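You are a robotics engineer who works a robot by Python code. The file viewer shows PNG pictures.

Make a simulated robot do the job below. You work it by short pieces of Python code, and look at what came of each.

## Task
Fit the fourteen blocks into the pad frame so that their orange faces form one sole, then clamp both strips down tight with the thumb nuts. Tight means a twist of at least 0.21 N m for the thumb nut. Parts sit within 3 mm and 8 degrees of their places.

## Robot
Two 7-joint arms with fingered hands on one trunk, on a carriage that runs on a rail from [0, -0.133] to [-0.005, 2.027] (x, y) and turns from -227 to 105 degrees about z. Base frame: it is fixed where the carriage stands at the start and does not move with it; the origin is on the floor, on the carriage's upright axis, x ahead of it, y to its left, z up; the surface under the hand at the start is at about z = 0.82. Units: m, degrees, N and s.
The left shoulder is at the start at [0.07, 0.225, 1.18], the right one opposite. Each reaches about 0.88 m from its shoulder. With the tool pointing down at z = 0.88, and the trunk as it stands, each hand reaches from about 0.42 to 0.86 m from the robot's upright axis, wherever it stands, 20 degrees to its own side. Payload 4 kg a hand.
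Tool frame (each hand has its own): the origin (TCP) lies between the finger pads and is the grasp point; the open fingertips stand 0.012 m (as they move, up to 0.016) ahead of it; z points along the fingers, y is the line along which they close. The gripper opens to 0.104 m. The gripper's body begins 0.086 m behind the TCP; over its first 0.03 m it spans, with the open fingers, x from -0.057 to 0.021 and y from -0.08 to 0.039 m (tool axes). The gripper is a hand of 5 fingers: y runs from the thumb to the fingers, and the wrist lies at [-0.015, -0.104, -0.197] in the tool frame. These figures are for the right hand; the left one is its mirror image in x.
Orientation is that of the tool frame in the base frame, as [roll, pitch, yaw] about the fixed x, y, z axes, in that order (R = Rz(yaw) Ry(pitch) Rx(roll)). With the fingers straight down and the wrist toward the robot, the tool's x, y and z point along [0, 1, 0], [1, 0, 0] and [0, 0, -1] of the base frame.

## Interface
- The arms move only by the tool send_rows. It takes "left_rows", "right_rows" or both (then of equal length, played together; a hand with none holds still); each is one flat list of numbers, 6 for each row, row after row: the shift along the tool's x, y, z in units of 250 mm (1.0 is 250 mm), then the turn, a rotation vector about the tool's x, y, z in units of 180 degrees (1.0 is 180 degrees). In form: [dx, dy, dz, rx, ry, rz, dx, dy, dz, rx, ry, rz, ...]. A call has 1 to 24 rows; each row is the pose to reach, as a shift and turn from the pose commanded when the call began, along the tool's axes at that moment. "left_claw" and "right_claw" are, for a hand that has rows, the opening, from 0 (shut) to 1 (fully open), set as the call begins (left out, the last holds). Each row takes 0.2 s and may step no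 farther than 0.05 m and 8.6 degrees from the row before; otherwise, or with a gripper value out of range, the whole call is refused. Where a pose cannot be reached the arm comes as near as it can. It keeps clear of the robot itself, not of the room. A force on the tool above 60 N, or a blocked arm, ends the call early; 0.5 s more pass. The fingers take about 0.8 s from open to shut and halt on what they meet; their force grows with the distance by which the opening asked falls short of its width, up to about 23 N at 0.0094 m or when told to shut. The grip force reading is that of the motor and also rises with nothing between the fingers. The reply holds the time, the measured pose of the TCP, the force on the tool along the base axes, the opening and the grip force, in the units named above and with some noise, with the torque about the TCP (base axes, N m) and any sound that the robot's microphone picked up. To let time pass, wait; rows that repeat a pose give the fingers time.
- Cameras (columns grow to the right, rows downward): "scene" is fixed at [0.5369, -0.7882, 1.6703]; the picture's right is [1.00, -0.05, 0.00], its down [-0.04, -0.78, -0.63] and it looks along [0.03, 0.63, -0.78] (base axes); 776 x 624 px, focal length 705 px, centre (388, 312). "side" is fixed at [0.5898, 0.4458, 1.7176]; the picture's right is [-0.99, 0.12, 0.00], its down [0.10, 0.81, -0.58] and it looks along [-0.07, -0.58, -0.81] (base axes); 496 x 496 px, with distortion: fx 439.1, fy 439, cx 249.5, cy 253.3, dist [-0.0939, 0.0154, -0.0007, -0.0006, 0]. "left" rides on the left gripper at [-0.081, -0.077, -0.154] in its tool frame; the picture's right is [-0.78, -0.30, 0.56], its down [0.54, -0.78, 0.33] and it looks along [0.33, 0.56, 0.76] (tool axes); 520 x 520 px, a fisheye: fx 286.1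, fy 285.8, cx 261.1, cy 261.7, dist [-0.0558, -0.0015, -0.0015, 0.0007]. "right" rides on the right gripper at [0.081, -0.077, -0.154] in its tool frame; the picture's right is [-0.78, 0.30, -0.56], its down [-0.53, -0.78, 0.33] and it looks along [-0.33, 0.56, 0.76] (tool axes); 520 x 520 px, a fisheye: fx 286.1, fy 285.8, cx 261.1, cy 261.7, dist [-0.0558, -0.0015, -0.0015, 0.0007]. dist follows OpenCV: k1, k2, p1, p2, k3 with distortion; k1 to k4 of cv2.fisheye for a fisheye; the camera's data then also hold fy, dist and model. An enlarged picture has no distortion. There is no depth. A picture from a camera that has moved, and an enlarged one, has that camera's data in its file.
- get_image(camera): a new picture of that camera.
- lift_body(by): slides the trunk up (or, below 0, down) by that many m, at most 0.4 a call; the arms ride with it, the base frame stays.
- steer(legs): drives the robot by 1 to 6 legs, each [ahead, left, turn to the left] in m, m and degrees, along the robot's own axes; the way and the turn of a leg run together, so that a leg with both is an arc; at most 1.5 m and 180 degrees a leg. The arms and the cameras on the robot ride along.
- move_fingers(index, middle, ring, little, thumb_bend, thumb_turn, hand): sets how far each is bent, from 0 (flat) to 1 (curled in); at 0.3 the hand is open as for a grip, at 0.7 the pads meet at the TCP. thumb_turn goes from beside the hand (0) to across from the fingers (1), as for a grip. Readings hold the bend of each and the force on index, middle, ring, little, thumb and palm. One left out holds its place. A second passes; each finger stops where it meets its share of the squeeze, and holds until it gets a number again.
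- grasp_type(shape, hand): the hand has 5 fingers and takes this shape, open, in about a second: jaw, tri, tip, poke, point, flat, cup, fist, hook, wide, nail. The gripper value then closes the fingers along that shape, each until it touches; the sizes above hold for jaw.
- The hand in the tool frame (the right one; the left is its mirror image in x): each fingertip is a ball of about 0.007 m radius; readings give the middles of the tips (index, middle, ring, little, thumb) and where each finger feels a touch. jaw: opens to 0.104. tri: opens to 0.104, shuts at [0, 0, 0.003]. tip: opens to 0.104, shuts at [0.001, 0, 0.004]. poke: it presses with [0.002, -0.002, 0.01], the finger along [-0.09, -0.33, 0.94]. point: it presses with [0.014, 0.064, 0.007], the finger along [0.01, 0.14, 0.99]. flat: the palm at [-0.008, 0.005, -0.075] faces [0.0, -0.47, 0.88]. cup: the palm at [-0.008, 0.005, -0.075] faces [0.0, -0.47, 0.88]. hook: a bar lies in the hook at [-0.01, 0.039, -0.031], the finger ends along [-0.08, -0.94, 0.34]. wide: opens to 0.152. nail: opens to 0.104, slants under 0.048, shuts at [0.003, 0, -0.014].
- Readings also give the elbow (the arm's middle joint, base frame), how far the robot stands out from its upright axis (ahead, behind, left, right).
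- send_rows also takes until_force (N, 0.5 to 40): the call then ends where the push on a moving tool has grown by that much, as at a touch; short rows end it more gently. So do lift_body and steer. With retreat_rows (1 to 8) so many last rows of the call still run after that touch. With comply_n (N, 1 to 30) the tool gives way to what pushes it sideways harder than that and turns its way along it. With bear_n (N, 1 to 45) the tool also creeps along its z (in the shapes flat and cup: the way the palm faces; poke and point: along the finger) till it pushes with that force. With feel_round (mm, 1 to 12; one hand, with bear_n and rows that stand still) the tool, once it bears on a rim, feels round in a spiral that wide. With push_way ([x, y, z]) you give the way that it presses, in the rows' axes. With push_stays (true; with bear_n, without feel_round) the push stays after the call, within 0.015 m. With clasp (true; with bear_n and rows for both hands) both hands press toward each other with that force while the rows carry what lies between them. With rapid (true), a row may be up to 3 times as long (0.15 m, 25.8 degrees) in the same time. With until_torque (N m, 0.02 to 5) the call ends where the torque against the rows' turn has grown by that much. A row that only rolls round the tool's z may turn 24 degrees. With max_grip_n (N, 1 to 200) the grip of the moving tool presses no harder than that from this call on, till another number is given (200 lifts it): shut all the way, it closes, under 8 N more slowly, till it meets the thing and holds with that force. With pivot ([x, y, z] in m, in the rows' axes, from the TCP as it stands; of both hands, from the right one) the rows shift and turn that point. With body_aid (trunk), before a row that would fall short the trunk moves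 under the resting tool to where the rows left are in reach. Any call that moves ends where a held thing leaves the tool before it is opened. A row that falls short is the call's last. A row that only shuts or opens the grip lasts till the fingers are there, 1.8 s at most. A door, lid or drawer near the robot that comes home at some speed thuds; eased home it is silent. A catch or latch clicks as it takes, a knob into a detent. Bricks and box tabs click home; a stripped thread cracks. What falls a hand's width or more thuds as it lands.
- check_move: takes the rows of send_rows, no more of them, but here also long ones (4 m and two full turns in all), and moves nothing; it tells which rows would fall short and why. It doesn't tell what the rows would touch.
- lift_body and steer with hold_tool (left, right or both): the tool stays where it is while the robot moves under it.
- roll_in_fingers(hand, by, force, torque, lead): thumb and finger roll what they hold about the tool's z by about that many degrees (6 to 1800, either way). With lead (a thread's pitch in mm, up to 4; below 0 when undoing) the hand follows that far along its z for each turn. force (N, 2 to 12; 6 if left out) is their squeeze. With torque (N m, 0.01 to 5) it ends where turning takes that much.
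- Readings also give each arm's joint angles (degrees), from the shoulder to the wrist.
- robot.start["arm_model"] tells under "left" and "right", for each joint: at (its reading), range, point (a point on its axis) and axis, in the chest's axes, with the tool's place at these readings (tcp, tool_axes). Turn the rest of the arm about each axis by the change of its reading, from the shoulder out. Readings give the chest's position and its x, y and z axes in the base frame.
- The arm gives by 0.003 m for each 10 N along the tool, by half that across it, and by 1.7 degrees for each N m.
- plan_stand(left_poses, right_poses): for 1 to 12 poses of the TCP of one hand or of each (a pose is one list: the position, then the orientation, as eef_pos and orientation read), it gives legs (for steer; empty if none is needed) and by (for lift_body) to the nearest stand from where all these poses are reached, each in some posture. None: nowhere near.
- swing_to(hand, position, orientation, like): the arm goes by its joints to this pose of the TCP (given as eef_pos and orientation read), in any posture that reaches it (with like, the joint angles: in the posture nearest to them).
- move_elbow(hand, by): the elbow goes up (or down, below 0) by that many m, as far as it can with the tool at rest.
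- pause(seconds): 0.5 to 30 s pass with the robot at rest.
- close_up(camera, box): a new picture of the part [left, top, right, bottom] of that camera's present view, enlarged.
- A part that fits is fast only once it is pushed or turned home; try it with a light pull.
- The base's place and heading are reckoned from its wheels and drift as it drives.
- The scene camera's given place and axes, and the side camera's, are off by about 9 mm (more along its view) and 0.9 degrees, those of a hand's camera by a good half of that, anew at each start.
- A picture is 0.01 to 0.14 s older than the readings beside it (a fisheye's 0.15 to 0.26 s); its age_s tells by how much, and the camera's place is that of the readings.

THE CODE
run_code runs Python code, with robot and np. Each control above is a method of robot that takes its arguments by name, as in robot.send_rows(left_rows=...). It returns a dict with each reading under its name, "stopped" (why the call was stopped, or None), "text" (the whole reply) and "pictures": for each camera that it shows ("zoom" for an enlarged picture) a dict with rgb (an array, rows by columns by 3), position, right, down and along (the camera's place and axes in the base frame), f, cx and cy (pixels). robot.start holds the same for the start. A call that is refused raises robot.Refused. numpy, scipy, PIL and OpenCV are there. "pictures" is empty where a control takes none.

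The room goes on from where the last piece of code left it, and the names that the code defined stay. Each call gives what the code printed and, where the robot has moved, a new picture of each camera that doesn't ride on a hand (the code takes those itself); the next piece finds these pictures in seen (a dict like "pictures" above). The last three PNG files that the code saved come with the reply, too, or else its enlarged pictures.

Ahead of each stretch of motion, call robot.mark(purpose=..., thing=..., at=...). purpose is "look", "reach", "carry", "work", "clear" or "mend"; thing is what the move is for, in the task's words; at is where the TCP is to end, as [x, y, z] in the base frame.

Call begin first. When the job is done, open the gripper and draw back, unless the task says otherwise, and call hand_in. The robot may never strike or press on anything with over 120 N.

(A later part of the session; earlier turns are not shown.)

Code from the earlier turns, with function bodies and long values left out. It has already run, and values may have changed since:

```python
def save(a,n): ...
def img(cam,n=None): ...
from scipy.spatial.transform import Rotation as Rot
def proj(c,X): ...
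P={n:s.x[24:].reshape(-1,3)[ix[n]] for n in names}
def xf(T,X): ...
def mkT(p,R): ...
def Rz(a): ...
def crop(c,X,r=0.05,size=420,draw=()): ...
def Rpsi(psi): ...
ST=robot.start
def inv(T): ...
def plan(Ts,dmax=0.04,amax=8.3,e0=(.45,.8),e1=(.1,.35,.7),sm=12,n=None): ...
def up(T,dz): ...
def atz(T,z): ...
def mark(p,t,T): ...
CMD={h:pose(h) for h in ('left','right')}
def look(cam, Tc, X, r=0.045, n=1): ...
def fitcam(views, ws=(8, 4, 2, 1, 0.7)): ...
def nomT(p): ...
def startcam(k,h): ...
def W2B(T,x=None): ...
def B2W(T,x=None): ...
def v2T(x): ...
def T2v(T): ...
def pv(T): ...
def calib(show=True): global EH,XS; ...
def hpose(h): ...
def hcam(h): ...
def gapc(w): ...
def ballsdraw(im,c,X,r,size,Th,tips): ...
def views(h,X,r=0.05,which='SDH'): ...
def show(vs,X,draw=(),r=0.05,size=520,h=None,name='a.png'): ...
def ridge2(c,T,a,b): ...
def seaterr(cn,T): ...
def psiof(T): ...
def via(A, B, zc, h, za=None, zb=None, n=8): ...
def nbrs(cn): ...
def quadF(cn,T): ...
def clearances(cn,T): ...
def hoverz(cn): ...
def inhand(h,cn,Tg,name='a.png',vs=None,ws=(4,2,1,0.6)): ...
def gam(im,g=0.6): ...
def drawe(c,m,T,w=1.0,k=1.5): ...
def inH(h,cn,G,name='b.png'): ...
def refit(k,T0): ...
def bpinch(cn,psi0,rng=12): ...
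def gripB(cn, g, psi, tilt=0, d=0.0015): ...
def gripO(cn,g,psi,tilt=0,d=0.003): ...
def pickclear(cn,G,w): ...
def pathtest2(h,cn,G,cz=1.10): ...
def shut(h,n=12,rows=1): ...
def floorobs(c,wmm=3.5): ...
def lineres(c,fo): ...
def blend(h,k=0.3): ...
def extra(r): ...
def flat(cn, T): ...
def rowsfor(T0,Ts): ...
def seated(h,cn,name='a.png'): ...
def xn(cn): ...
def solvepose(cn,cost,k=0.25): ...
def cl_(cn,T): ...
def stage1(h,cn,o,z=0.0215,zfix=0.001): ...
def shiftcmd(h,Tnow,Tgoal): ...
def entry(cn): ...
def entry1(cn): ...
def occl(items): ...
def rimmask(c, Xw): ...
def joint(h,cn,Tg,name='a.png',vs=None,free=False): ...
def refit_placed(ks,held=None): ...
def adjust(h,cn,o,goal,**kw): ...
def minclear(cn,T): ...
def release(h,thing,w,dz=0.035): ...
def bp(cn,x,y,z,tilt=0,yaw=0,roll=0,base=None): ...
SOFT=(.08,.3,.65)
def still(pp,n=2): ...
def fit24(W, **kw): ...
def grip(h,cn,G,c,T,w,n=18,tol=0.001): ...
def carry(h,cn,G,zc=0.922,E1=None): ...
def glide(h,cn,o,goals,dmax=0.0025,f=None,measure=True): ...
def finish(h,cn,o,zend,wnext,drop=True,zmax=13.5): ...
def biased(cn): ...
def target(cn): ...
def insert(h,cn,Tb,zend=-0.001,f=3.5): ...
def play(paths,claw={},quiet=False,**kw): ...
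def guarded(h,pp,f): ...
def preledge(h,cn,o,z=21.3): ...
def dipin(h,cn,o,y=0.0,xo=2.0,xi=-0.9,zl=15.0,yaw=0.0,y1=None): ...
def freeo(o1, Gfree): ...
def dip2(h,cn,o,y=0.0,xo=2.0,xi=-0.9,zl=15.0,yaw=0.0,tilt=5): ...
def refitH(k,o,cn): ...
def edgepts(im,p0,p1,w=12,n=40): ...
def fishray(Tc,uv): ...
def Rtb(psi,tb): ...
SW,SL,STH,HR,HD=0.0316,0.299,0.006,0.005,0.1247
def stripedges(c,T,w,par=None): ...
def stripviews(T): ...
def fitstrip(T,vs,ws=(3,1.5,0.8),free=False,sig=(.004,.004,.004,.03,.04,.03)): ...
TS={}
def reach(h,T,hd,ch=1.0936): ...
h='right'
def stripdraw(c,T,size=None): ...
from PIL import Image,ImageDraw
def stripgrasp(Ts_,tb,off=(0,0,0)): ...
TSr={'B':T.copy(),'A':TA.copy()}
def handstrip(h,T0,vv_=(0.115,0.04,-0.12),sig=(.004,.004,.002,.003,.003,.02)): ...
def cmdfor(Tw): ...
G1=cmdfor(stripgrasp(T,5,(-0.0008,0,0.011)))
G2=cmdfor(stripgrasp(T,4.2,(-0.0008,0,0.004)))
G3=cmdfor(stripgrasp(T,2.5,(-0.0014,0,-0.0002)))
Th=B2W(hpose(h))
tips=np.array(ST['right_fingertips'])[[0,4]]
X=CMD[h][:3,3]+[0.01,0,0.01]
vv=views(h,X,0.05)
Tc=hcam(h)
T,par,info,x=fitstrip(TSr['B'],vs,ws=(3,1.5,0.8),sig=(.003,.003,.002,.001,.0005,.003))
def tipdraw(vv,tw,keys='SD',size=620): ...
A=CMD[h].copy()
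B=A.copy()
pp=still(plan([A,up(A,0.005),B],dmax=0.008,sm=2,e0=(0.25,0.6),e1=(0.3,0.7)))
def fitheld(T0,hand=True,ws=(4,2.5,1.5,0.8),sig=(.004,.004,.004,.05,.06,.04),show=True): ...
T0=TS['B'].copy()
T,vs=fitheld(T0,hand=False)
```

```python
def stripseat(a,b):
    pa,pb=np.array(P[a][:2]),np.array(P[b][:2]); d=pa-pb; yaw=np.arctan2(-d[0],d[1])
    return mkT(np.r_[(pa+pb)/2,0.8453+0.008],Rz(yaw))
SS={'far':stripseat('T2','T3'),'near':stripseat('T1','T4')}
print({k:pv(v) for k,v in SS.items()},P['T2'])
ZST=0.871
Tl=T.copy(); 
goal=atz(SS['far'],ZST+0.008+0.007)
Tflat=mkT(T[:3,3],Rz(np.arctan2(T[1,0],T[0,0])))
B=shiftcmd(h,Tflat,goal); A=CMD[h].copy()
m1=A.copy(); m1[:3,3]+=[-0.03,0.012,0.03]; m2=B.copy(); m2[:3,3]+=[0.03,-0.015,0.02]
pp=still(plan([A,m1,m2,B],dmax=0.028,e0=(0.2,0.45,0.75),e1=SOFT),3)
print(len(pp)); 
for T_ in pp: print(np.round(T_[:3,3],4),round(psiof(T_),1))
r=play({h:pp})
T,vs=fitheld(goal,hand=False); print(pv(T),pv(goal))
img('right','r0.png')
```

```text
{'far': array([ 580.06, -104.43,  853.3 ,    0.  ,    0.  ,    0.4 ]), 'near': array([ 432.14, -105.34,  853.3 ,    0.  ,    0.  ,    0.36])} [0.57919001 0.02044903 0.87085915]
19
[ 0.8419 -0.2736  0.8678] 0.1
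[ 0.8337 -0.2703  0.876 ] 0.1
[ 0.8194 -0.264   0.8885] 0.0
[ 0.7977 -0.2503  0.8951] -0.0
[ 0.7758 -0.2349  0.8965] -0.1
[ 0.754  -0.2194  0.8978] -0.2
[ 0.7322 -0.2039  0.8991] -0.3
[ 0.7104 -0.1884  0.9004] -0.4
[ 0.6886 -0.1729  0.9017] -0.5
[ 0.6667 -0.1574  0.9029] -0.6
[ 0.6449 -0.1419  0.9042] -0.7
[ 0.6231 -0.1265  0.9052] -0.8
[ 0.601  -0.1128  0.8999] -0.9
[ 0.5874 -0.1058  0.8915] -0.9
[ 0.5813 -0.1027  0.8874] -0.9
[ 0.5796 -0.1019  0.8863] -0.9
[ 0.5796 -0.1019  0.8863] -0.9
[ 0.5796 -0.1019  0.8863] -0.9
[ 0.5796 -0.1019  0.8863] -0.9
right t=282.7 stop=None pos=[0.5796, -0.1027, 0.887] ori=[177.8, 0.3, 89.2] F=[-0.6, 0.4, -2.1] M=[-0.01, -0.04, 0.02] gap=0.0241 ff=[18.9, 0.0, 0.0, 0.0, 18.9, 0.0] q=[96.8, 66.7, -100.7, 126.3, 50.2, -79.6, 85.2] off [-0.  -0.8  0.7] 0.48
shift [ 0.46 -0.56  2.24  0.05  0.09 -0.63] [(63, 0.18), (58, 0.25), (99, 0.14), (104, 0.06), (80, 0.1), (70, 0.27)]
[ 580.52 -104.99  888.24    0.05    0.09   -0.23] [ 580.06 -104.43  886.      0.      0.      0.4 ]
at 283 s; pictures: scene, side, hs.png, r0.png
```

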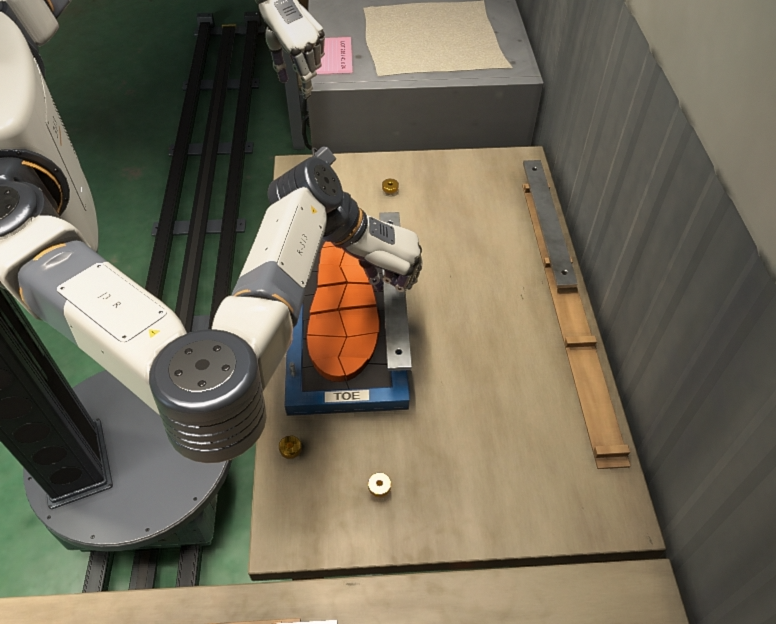

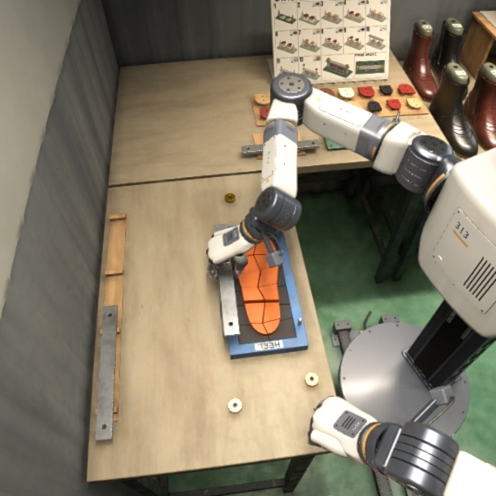

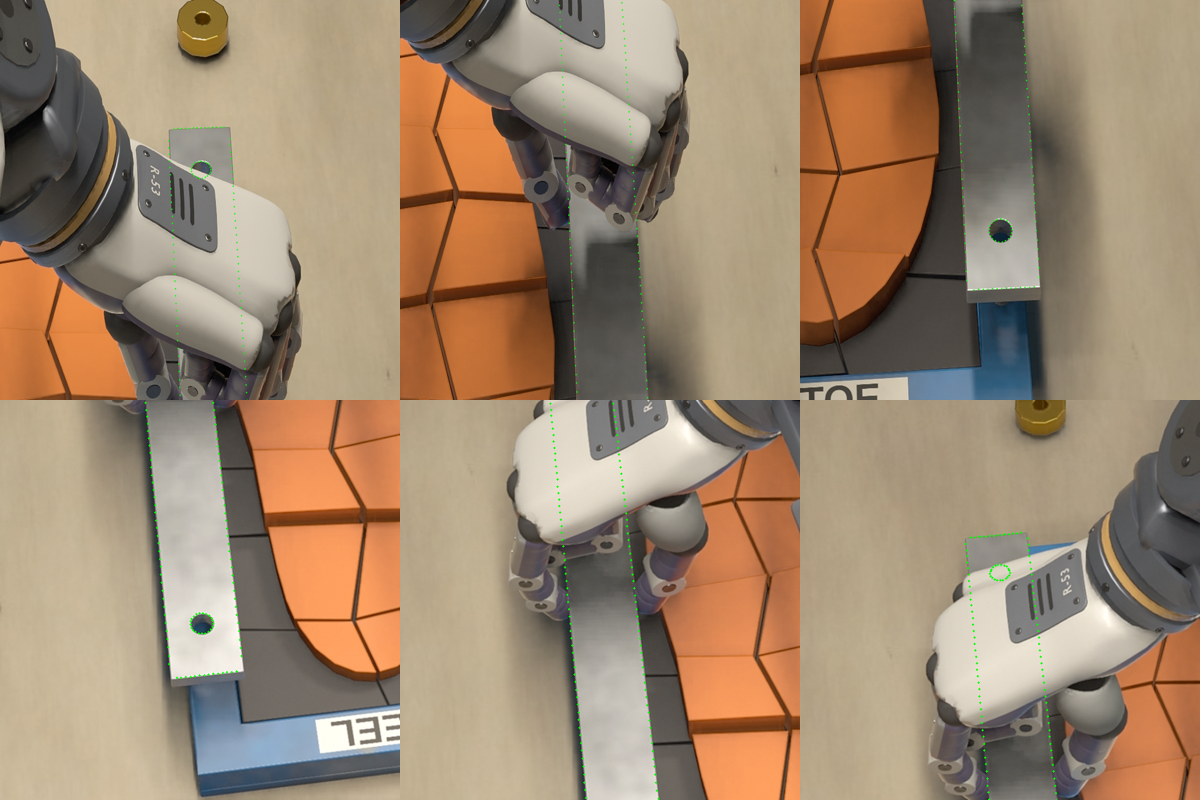

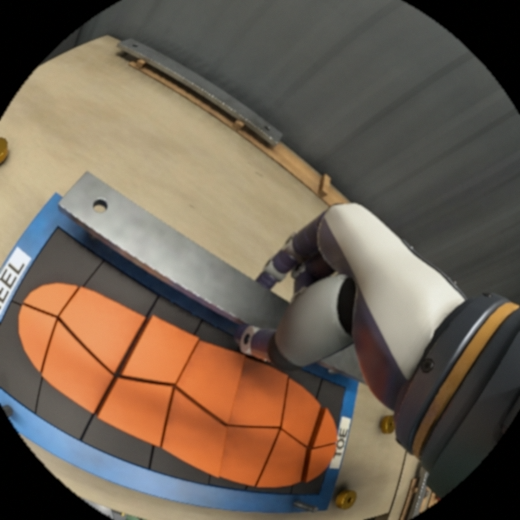

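```python
def holeerr(T,side):
    a,b=('T2','T3') if side=='far' else ('T1','T4')
    Hs=xf(T,[[0,HD,-0.008],[0,-HD,-0.008]]); Hs=Hs[np.argsort(-Hs[:,1])]
    return np.round((Hs-np.array([P[a],P[b]]))*1e3,1)
def levelled(Tn,Tg):
    # goal that keeps the strip's own roll
    e=Rot.from_matrix(Tn[:3,:3]).as_euler('yxz')
    return mkT(Tg[:3,3],Tg[:3,:3]@Rot.from_euler('y',e[0]).as_matrix())
print(holeerr(T,'far'))
goal=atz(SS['far'],ZST+0.008+0.002)
B=shiftcmd(h,T,goal)
pp=still(plan([CMD[h],B],dmax=0.003,e0=(0.6,),e1=(0.5,)),2); print(len(pp))
r=play({h:pp})
T,vs=fitheld(goal,hand=False,ws=(2.5,1.5,0.8)); print(pv(T)); print(holeerr(T,'far'))
```

```text
[[ 1.8 -0.7  9.5]
 [-0.9 -0.4  9.1]]
6
right t=284.0 stop=None pos=[0.5788, -0.1005, 0.8789] ori=[177.8, 0.0, 89.7] F=[-0.3, 0.7, -2.1] M=[0.02, -0.02, -0.02] gap=0.0241 ff=[18.9, 0.0, 0.1, 0.1, 18.9, 0.0] q=[95.8, 66.5, -101.0, 126.3, 49.1, -78.9, 85.6] off [-0.3  1.1 -0.4] 0.38
shift [-0.29  1.16 -0.25  0.24 -0.2  -0.27] [(68, 0.2), (59, 0.24), (98, 0.12), (106, 0.04), (78, 0.09), (70, 0.24)]
[ 579.77 -103.27  880.75    0.24   -0.2     0.13]
[[ 0.3  1.   2.4]
 [-0.8  1.4  1.3]]
at 284 s; pictures: scene, side, hs.png
```

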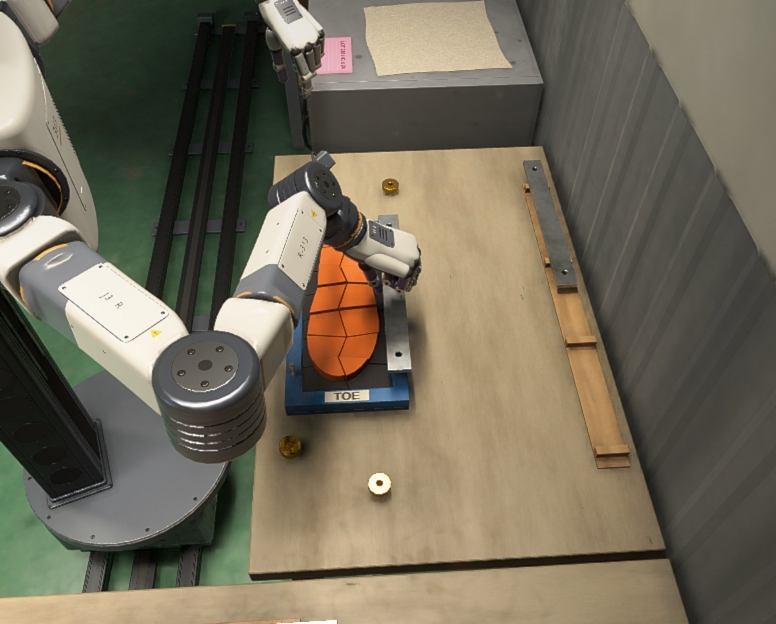

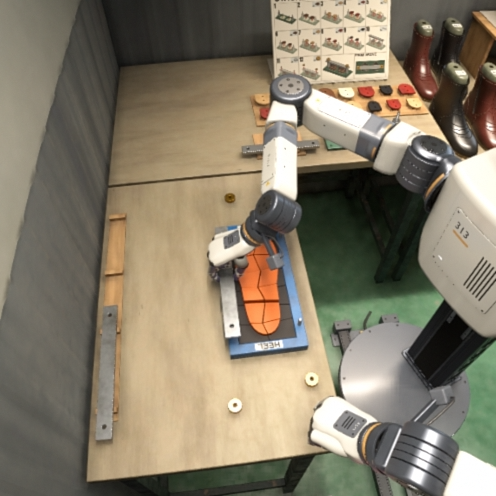

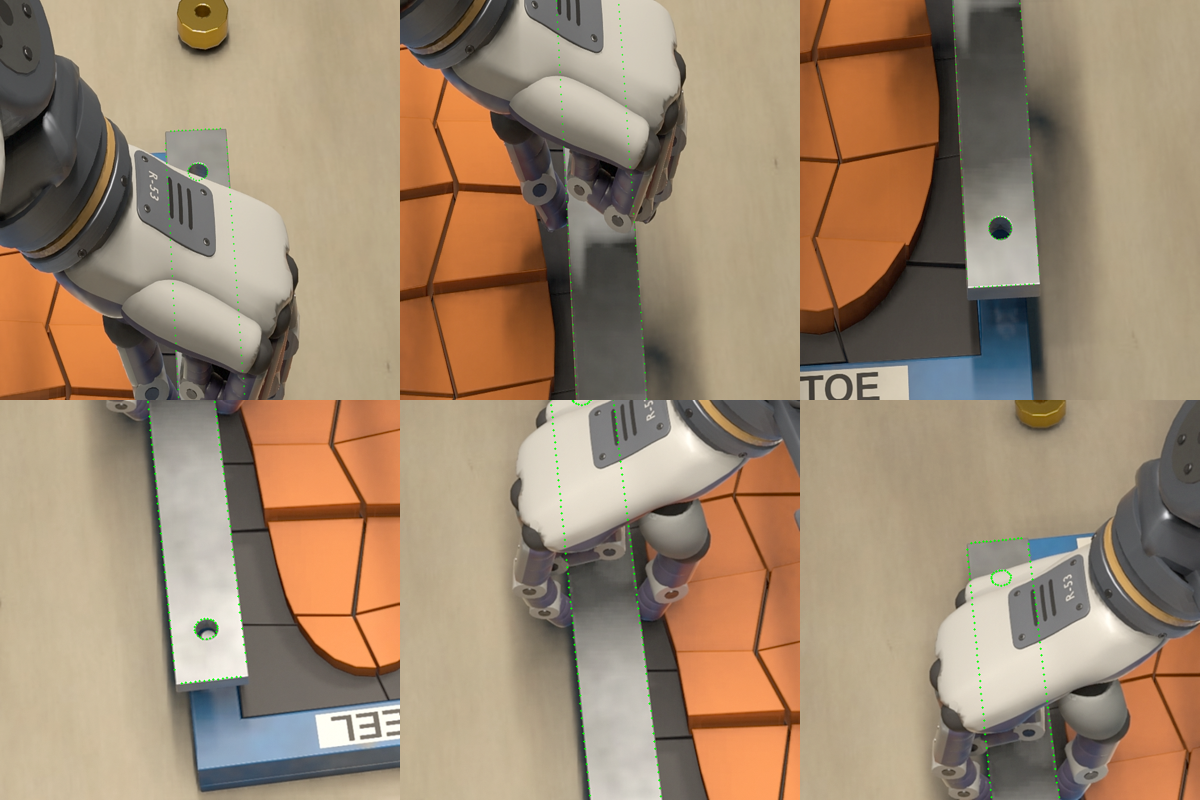

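```python
g1=atz(SS['far'],ZST+0.008+0.0008); g2=atz(SS['far'],ZST+0.008-0.005)
Tn=mkT(T[:3,3],Rz(np.arctan2(T[1,0],T[0,0])))
B1=shiftcmd(h,Tn,g1); B2=shiftcmd(h,Tn,g2)
pp=[B1]+[up(B1,-0.00145*k) for k in (0.4,1,2,3,4)]; pp=still(pp,1)
r=guarded(h,pp,2.5)
T,vs=fitheld(g2,hand=False,ws=(2.5,1.5,0.8)); print(pv(T)); print(holeerr(T,'far'))
```

```text
right t=285.6 stop=None pos=[0.5799, -0.1018, 0.8729] ori=[177.8, 0.1, 90.2] F=[0.6, 0.2, -1.7] M=[-0.01, -0.03, 0.01] gap=0.0241 ff=[19.0, 0.0, 0.0, 0.0, 18.9, 0.0] q=[96.4, 66.7, -103.2, 126.2, 48.3, -77.3, 85.8] off [0.6 0.6 0.5] 0.29
shift [ 0.   -0.22 -0.87  0.14 -0.17  0.14] [(64, 0.08), (59, 0.22), (99, 0.1), (106, 0.04), (80, 0.07), (69, 0.23)]
[ 580.06 -104.65  873.13    0.14   -0.17    0.53]
[[-0.3 -0.4 -5.4]
 [ 0.3 -0.  -6.2]]
at 286 s; pictures: scene, side, hs.png
```

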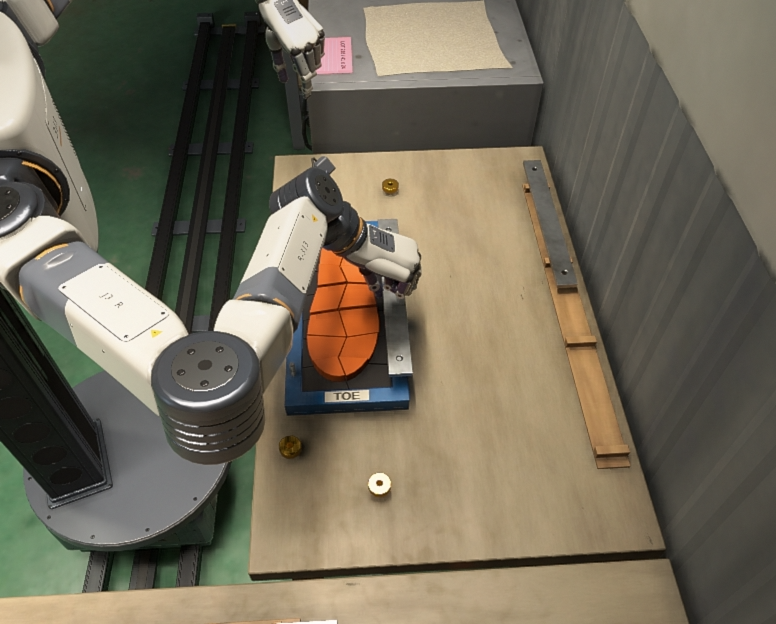

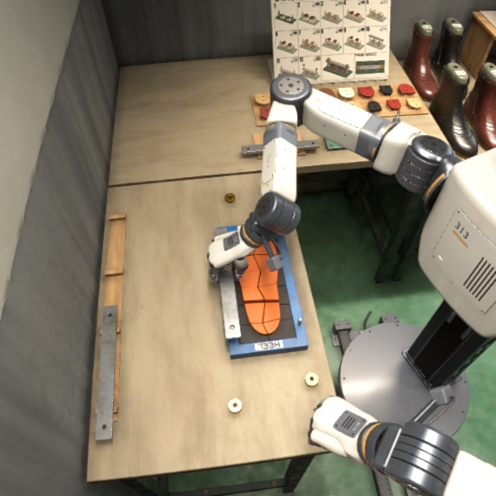

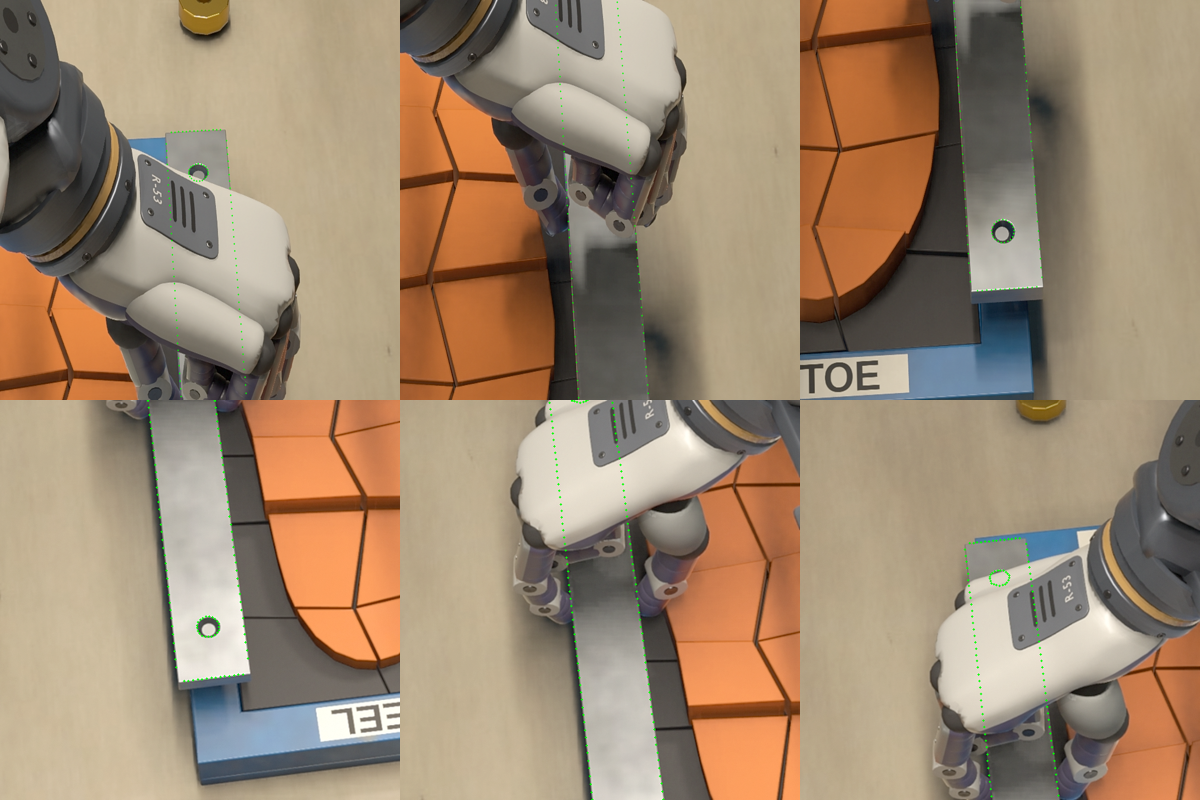

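```python
A=CMD[h].copy()
pp=[up(A,-0.0015*k) for k in range(1,12)]
r=guarded(h,pp,2.5); print(ST['right_fingertips']); print([k for k in ST if 'touch' in k.lower()], r['text'][:300])
g=T.copy(); g[2,3]+=CMD[h][2,3]-A[2,3]
T,vs=fitheld(g,hand=False,ws=(2.5,1.5,0.8)); print(pv(T)); print(holeerr(T,'far'))
```

```text
right t=287.8 stop=stopped in row 9 (right hand): the force on the tool changed by as much as was asked; the commanded pose now lies on the row's line, as far along as the tool got pos=[0.5791, -0.1033, 0.8646] ori=[177.8, 0.1, 90.2] F=[0.4, -0.6, -2.1] M=[0.02, -0.02, -0.01] gap=0.0241 ff=[19.4, 0.0, 0.1, 0.0, 20.0, 0.0] q=[95.2, 66.6, -103.4, 126.0, 47.0, -76.7, 86.4] off [-0.4 -1.1  8.6] 0.2
[[0.0004, 0.0204, 0.0046], [-0.0078, -0.0023, -0.0592], [-0.0249, -0.004, -0.0659], [-0.0371, -0.0063, -0.0707], [0.0001, -0.0214, 0.0029]]
['right_touch'] clock: 287.8
left_eef_pos: [0.4324, 0.2873, 0.9717]
left_orientation: [-179.9, -0.1, 39.6]
left_contact_force: [0.1, -0.3, 0.1]
left_moment: [0.01, 0.04, -0.03]
left_finger_gap: 0.045
left_grasp_force: 0.1
left_shape: tip
left_bend: [0.51, 0.93, 0.95, 0.96, 0.52, 1.0]
left_finger forces: [0.1, 0.0, 
shift [ 0.33 -0.36  3.52  0.3   0.28  0.08] [(59, 0.14), (55, 0.22), (95, 0.14), (104, 0.06), (79, 0.07), (71, 0.16)]
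[ 580.39 -105.01  864.65    0.44    0.1     0.61]
[[ -0.1  -0.7 -13.2]
 [  0.8  -0.3 -15.3]]
at 288 s; pictures: scene, side, hs.png
```

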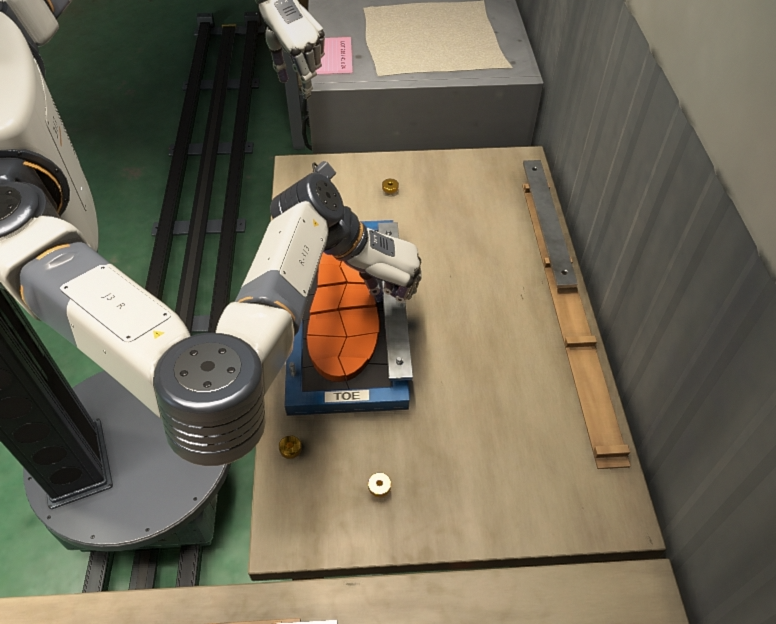

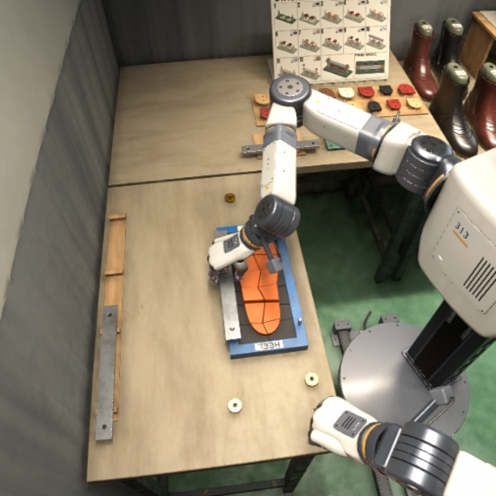

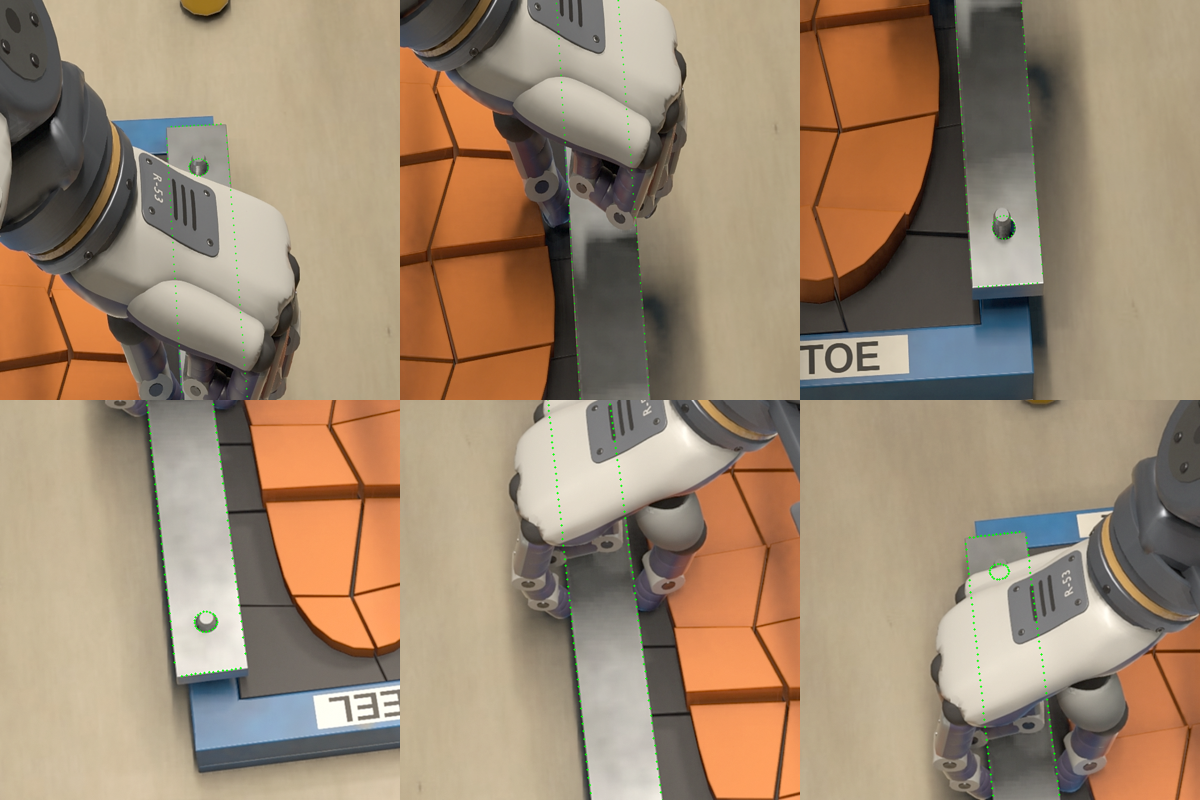

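```python
print(ST['right_touch'])
CMD[h]=up(A,-0.0083)
A=CMD[h].copy(); m1=A.copy(); m1[:3,3]+=[0.0012,0,0.003]; B=A.copy(); B[:3,3]+=[0.002,0,0.035]
mark('clear','strip',B)
pp=[m1]+plan([m1,B],dmax=0.015,e0=(.5,),e1=(.4,))
r=play({h:pp},claw={h:gapc(0.0355)}); print([ (k,r[k]) for k in r if 'sound' in k or 'heard' in k])
T,vs=fitheld(SS['far'],hand=False,ws=(2.5,1.5,0.8)); print(pv(T)); print(holeerr(T,'far'))
```

```text
[[0.001, 0.0162, 0.0038], None, None, None, [-0.0005, -0.0166, 0.0029]]
right t=289.3 stop=None pos=[0.5816, -0.103, 0.8991] ori=[177.7, 0.1, 90.2] F=[0.0, 0.2, 0.2] M=[-0.03, 0.01, 0.0] gap=0.036 ff=[0.1, 0.1, 0.0, 0.1, 0.0, 0.0] q=[98.5, 67.0, -100.2, 126.1, 52.3, -79.6, 83.1] off [ 0.1 -0.8 -0.1] 0.14
[]
shift [ 0.3  -0.32 -0.29  0.05  1.76  0.11] [(44, 0.19), (81, 0.14), (99, 0.12), (106, 0.04), (90, 0.04), (50, 0.11)]
[ 580.36 -104.75  853.01    0.05    1.76    0.51]
[[ -0.2  -0.5 -25.7]
 [  0.3  -0.1 -26.1]]
at 289 s; pictures: scene, side, hs.png
```

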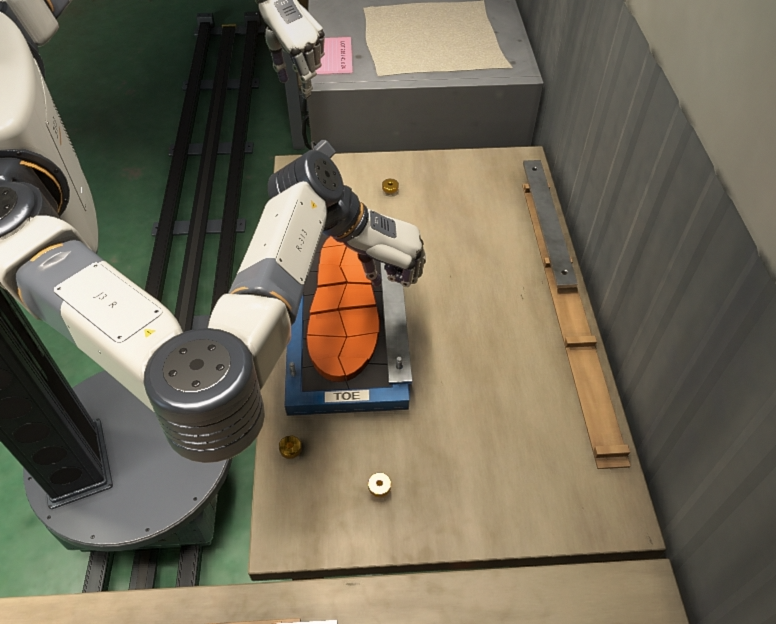

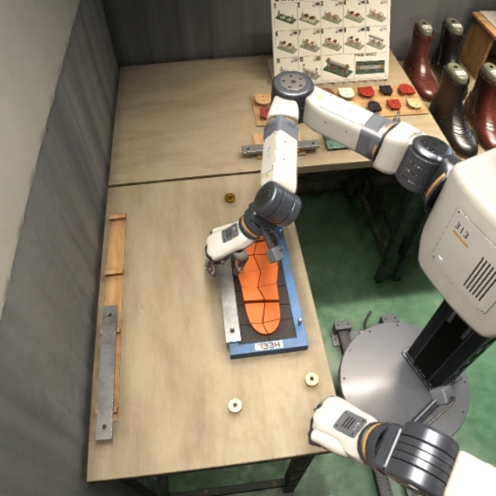

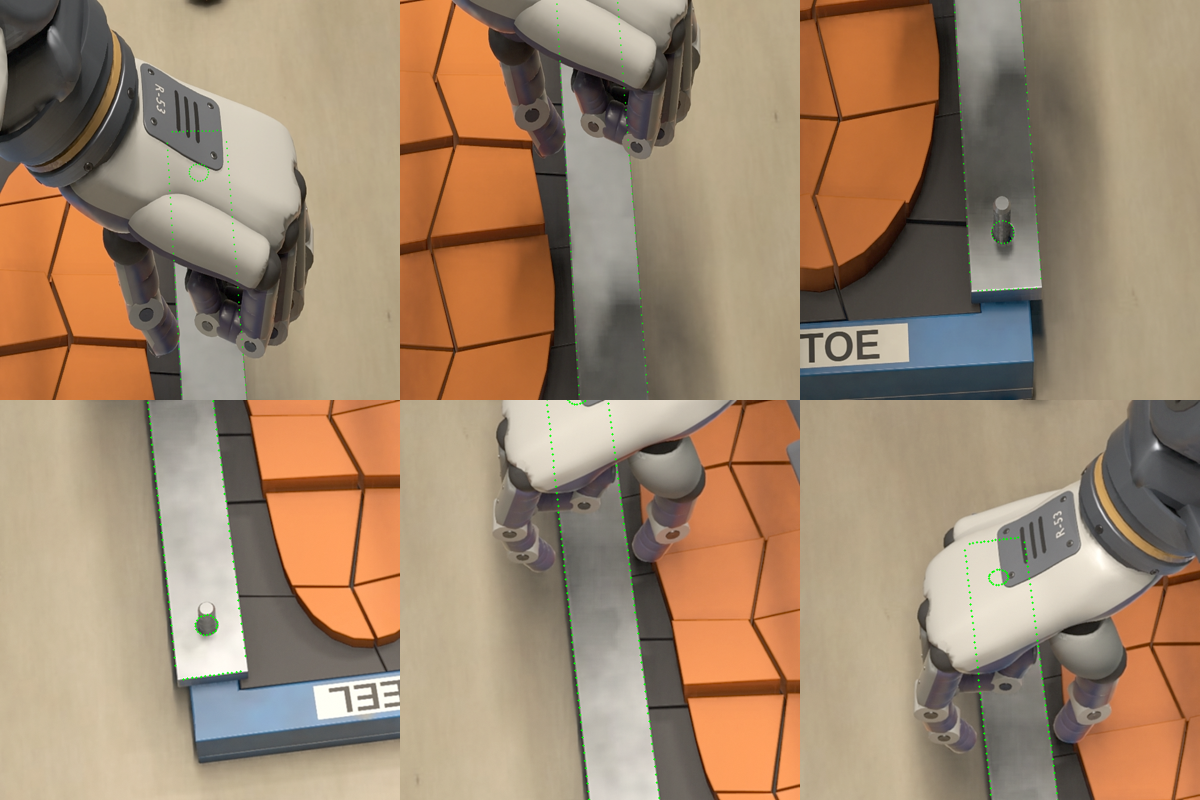

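```python
TS['B']=T.copy()
T0=TS['A'].copy(); T0[:3,3]+=[0.0008,-0.0012,0]
G=W2B(stripgrasp(T0,5,(-0.0055,0,0.024))); Gm=W2B(stripgrasp(T0,5,(-0.03,-0.015,0.05)))
A=CMD[h].copy(); m1=A.copy(); m1[:3,3]+=[0.03,0.02,0.008]
pp=still(plan([A,m1,Gm,G],dmax=0.038,e1=SOFT)); print(len(pp))
mark('reach','strip',W2B(stripgrasp(T0,2.5)))
r=play({h:pp},claw={h:gapc(0.0386)})
T,vs=handstrip(h,T0,sig=(.004,.004,.002,.002,.001,.01))
Th=B2W(hpose(h)); tips=np.array(ST['right_fingertips'])[[0,4]]; print(tips)
print('tips in strip frame',np.round(xf(inv(T),xf(Th,tips))*1e3,1))
X=CMD[h][:3,3]+[0.01,0,0.01]; vv=views(h,X,0.05,'SD')
save(np.hstack([stripdraw(c,T,480) for c in vs]),'hs.png')
save(tipdraw(vv,xf(TS['A']@inv(T)@Th,tips)),'v.png')
```

```text
14
right t=292.3 stop=None pos=[0.8494, 0.0663, 0.8667] ori=[175.1, 0.1, 90.1] F=[0.5, -0.1, 0.9] M=[0.01, -0.02, -0.01] gap=0.038 ff=[0.0, 0.1, 0.1, 0.0, 0.0, 0.1] q=[88.0, 16.4, -94.9, 39.6, 60.0, -56.4, 54.1] off [ 2.3 -1.2  0.8] 0.11
strip shift [-0.67  1.55  0.01  0.09 -0.05  0.03] [(81, 0.03), (55, 0.04), (59, 0.06)]
[[ 0.      0.026   0.0031]
 [ 0.0001 -0.0274  0.003 ]]
tips in strip frame [[ 22.5  -2.1  22.7]
 [-30.7  -2.   18.2]]
at 292 s; pictures: scene, side, hs.png, v.png
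```

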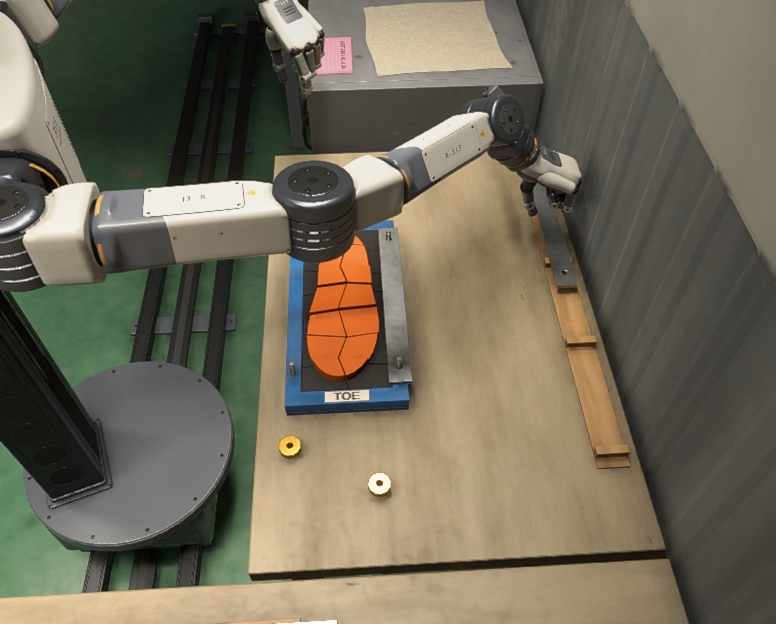

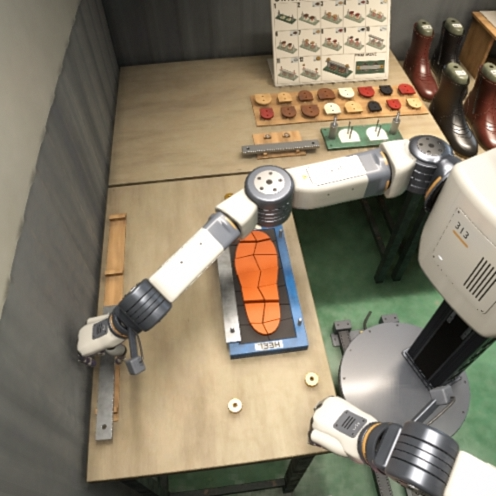

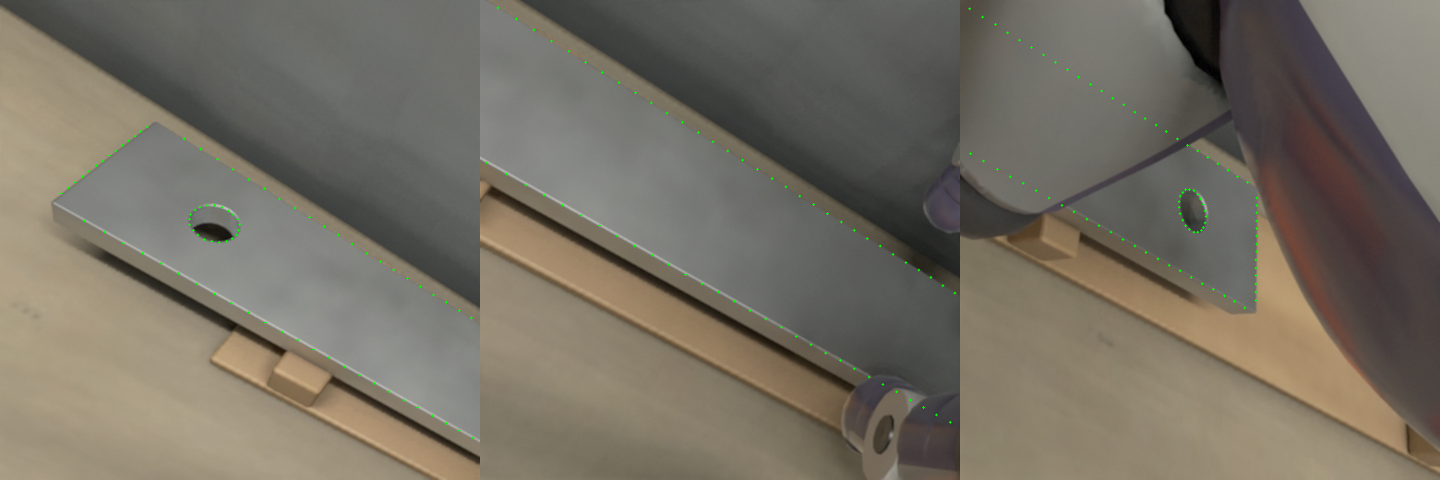

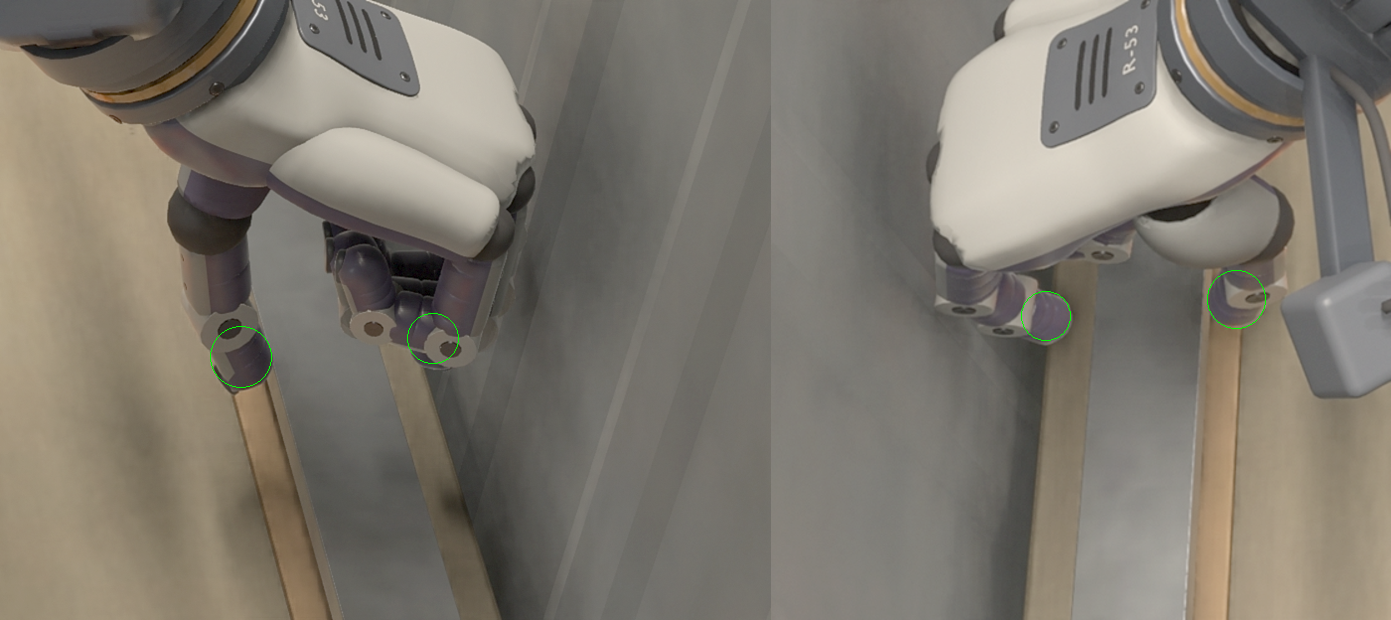

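```python
TSr['A']=T.copy(); PC=np.array([0.0001,0,0.0036])
G1=cmdfor(stripgrasp(T,5,(-0.0004,0,0.011))); G2=cmdfor(stripgrasp(T,4.2,(-0.0004,0,0.004))); G3=cmdfor(stripgrasp(T,2.5,(-0.0009,0,-0.0002)))
pp=still(plan([CMD[h],G1,G2,G3],dmax=0.0055,sm=2,e1=(0.3,0.7)))
r=guarded(h,pp,3)
Th=B2W(hpose(h)); tips=np.array(ST['right_fingertips'])[[0,4]]
Tc=hcam(h); vs=[look(h,Tc,xf(TSr['A'],[0,v,0]),r_) for v,r_ in ((0.12,0.045),(0.04,0.05))]
T,par,info,x=fitstrip(TSr['A'],vs,ws=(3,1.5,0.8),sig=(.003,.003,.001,.001,.0005,.003)); print(np.round(x[:6]*[1e3,1e3,1e3,57.3,57.3,57.3],2),info)
print('tips in strip frame',np.round(xf(inv(T),xf(Th,tips))*1e3,1))
X=CMD[h][:3,3]+[0.01,0,0.01]; vv=views(h,X,0.05,'SD')
save(tipdraw(vv,xf(TS['A']@inv(T)@Th,tips)),'v.png')
```

```text
right t=294.3 stop=None pos=[0.8484, 0.0683, 0.8408] ori=[177.3, 0.0, 90.1] F=[-0.2, 0.0, 0.0] M=[0.02, 0.01, 0.01] gap=0.038 ff=[0.1, 0.0, 0.0, 0.0, 0.0, 0.0] q=[86.2, 13.3, -95.9, 32.8, 64.0, -54.4, 50.3] off [-2.1 -0.9 -0.5] 0.19
[-0.42 -1.26  0.68 -0.04 -0.    0.02] [(73, 0.03), (57, 0.03)]
tips in strip frame [[ 23.4   1.   -4.4]
 [-30.    1.1  -6.8]]
at 294 s; pictures: scene, side, v.png
```

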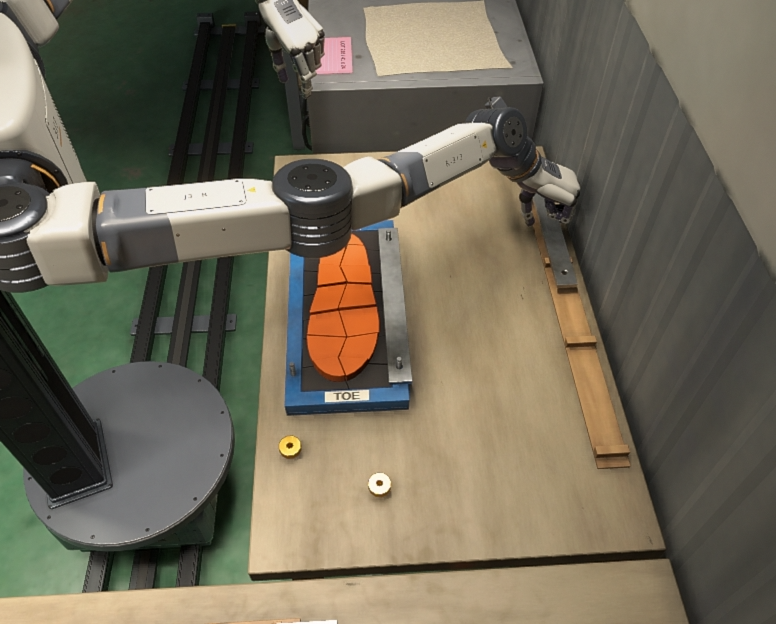

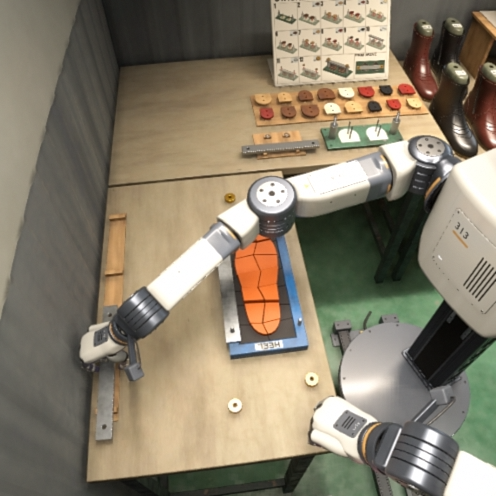

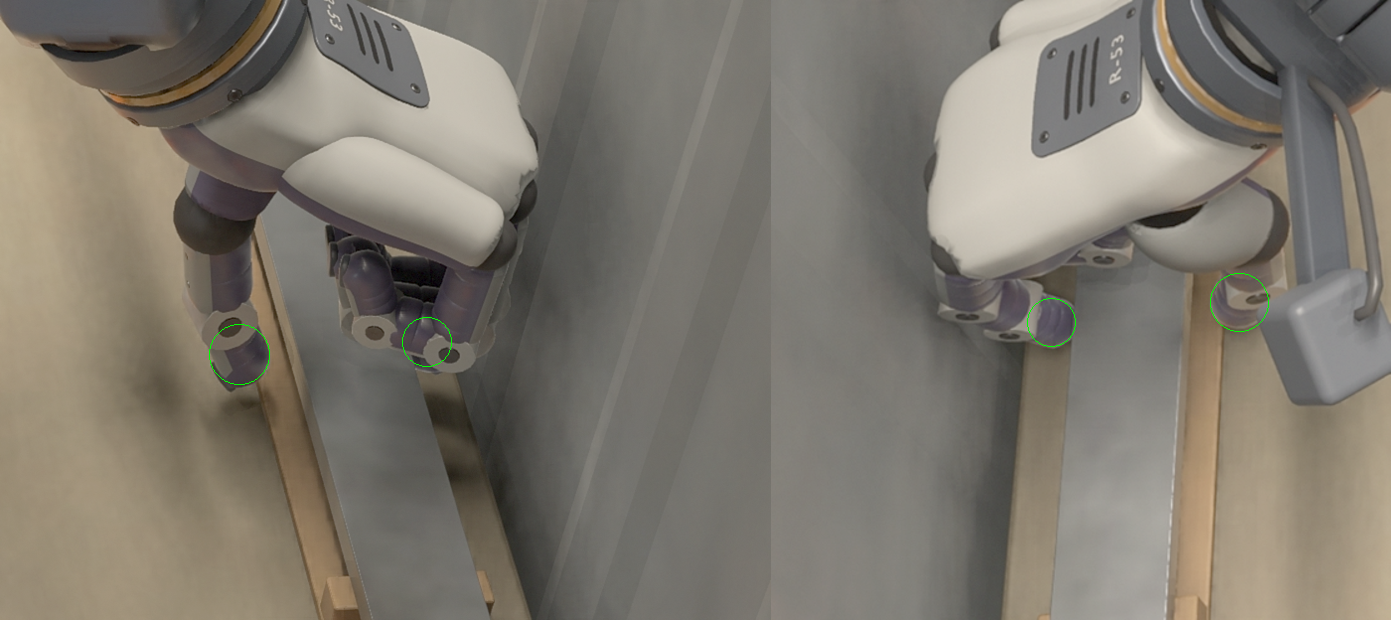

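```python
A=CMD[h].copy(); A[:3,3]+=[0.0003,-0.0008,0.0012]
r=play({h:[A]},quiet=True)
r=shut(h,20); print(ST['right_fingertips'])
A=CMD[h].copy(); B=A.copy(); B[:3,3]+=[-0.006,0,0.022]
mark('carry','strip',W2B(mkT(np.array([0.4321,-0.1053,0.865]),Rpsi(180.4))))
pp=still(plan([A,up(A,0.005),B],dmax=0.008,sm=2,e0=(0.25,0.6),e1=(0.3,0.7)))
r=play({h:pp})
T0=TS['A'].copy(); T0[:3,3]+=[-0.007,0,0.021]
T,vs=fitheld(T0,hand=False); print(pv(T))
```

```text
right t=296.2 stop=None pos=[0.8498, 0.0679, 0.8412] ori=[177.3, 0.0, 90.1] F=[0.4, -1.0, -0.2] M=[0.0, 0.02, 0.0] gap=0.0265 ff=[18.9, 0.0, 0.0, 0.0, 18.7, 0.0] q=[86.3, 13.3, -95.8, 32.6, 64.1, -54.3, 50.0] off [-0.3 -0.2 -1.1] 0.13
[[0.0003, 0.0206, 0.0029], [-0.0077, -0.0032, -0.0537], [-0.0248, -0.0063, -0.0608], [-0.036, -0.0078, -0.0658], [-0.0006, -0.0208, 0.0022]]
right t=298.0 stop=None pos=[0.8442, 0.0677, 0.8625] ori=[177.3, 0.0, 90.1] F=[-0.5, -0.6, -1.2] M=[0.01, 0.02, -0.03] gap=0.0265 ff=[18.4, 0.0, 0.1, 0.1, 18.4, 0.0] q=[88.3, 15.4, -95.4, 37.4, 63.4, -57.1, 51.8] off [ 0.1 -0.4 -1.8] 0.13
shift [ 0.21  0.01 -0.01 -1.02  0.19 -0.81] [(45, 0.35), (98, 0.09), (111, 0.05), (94, 0.06), (61, 0.15), (67, 0.18)]
[844.29  67.22 863.82  -0.99   0.2   -0.37]
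at 298 s; pictures: scene, side, hs.png
```

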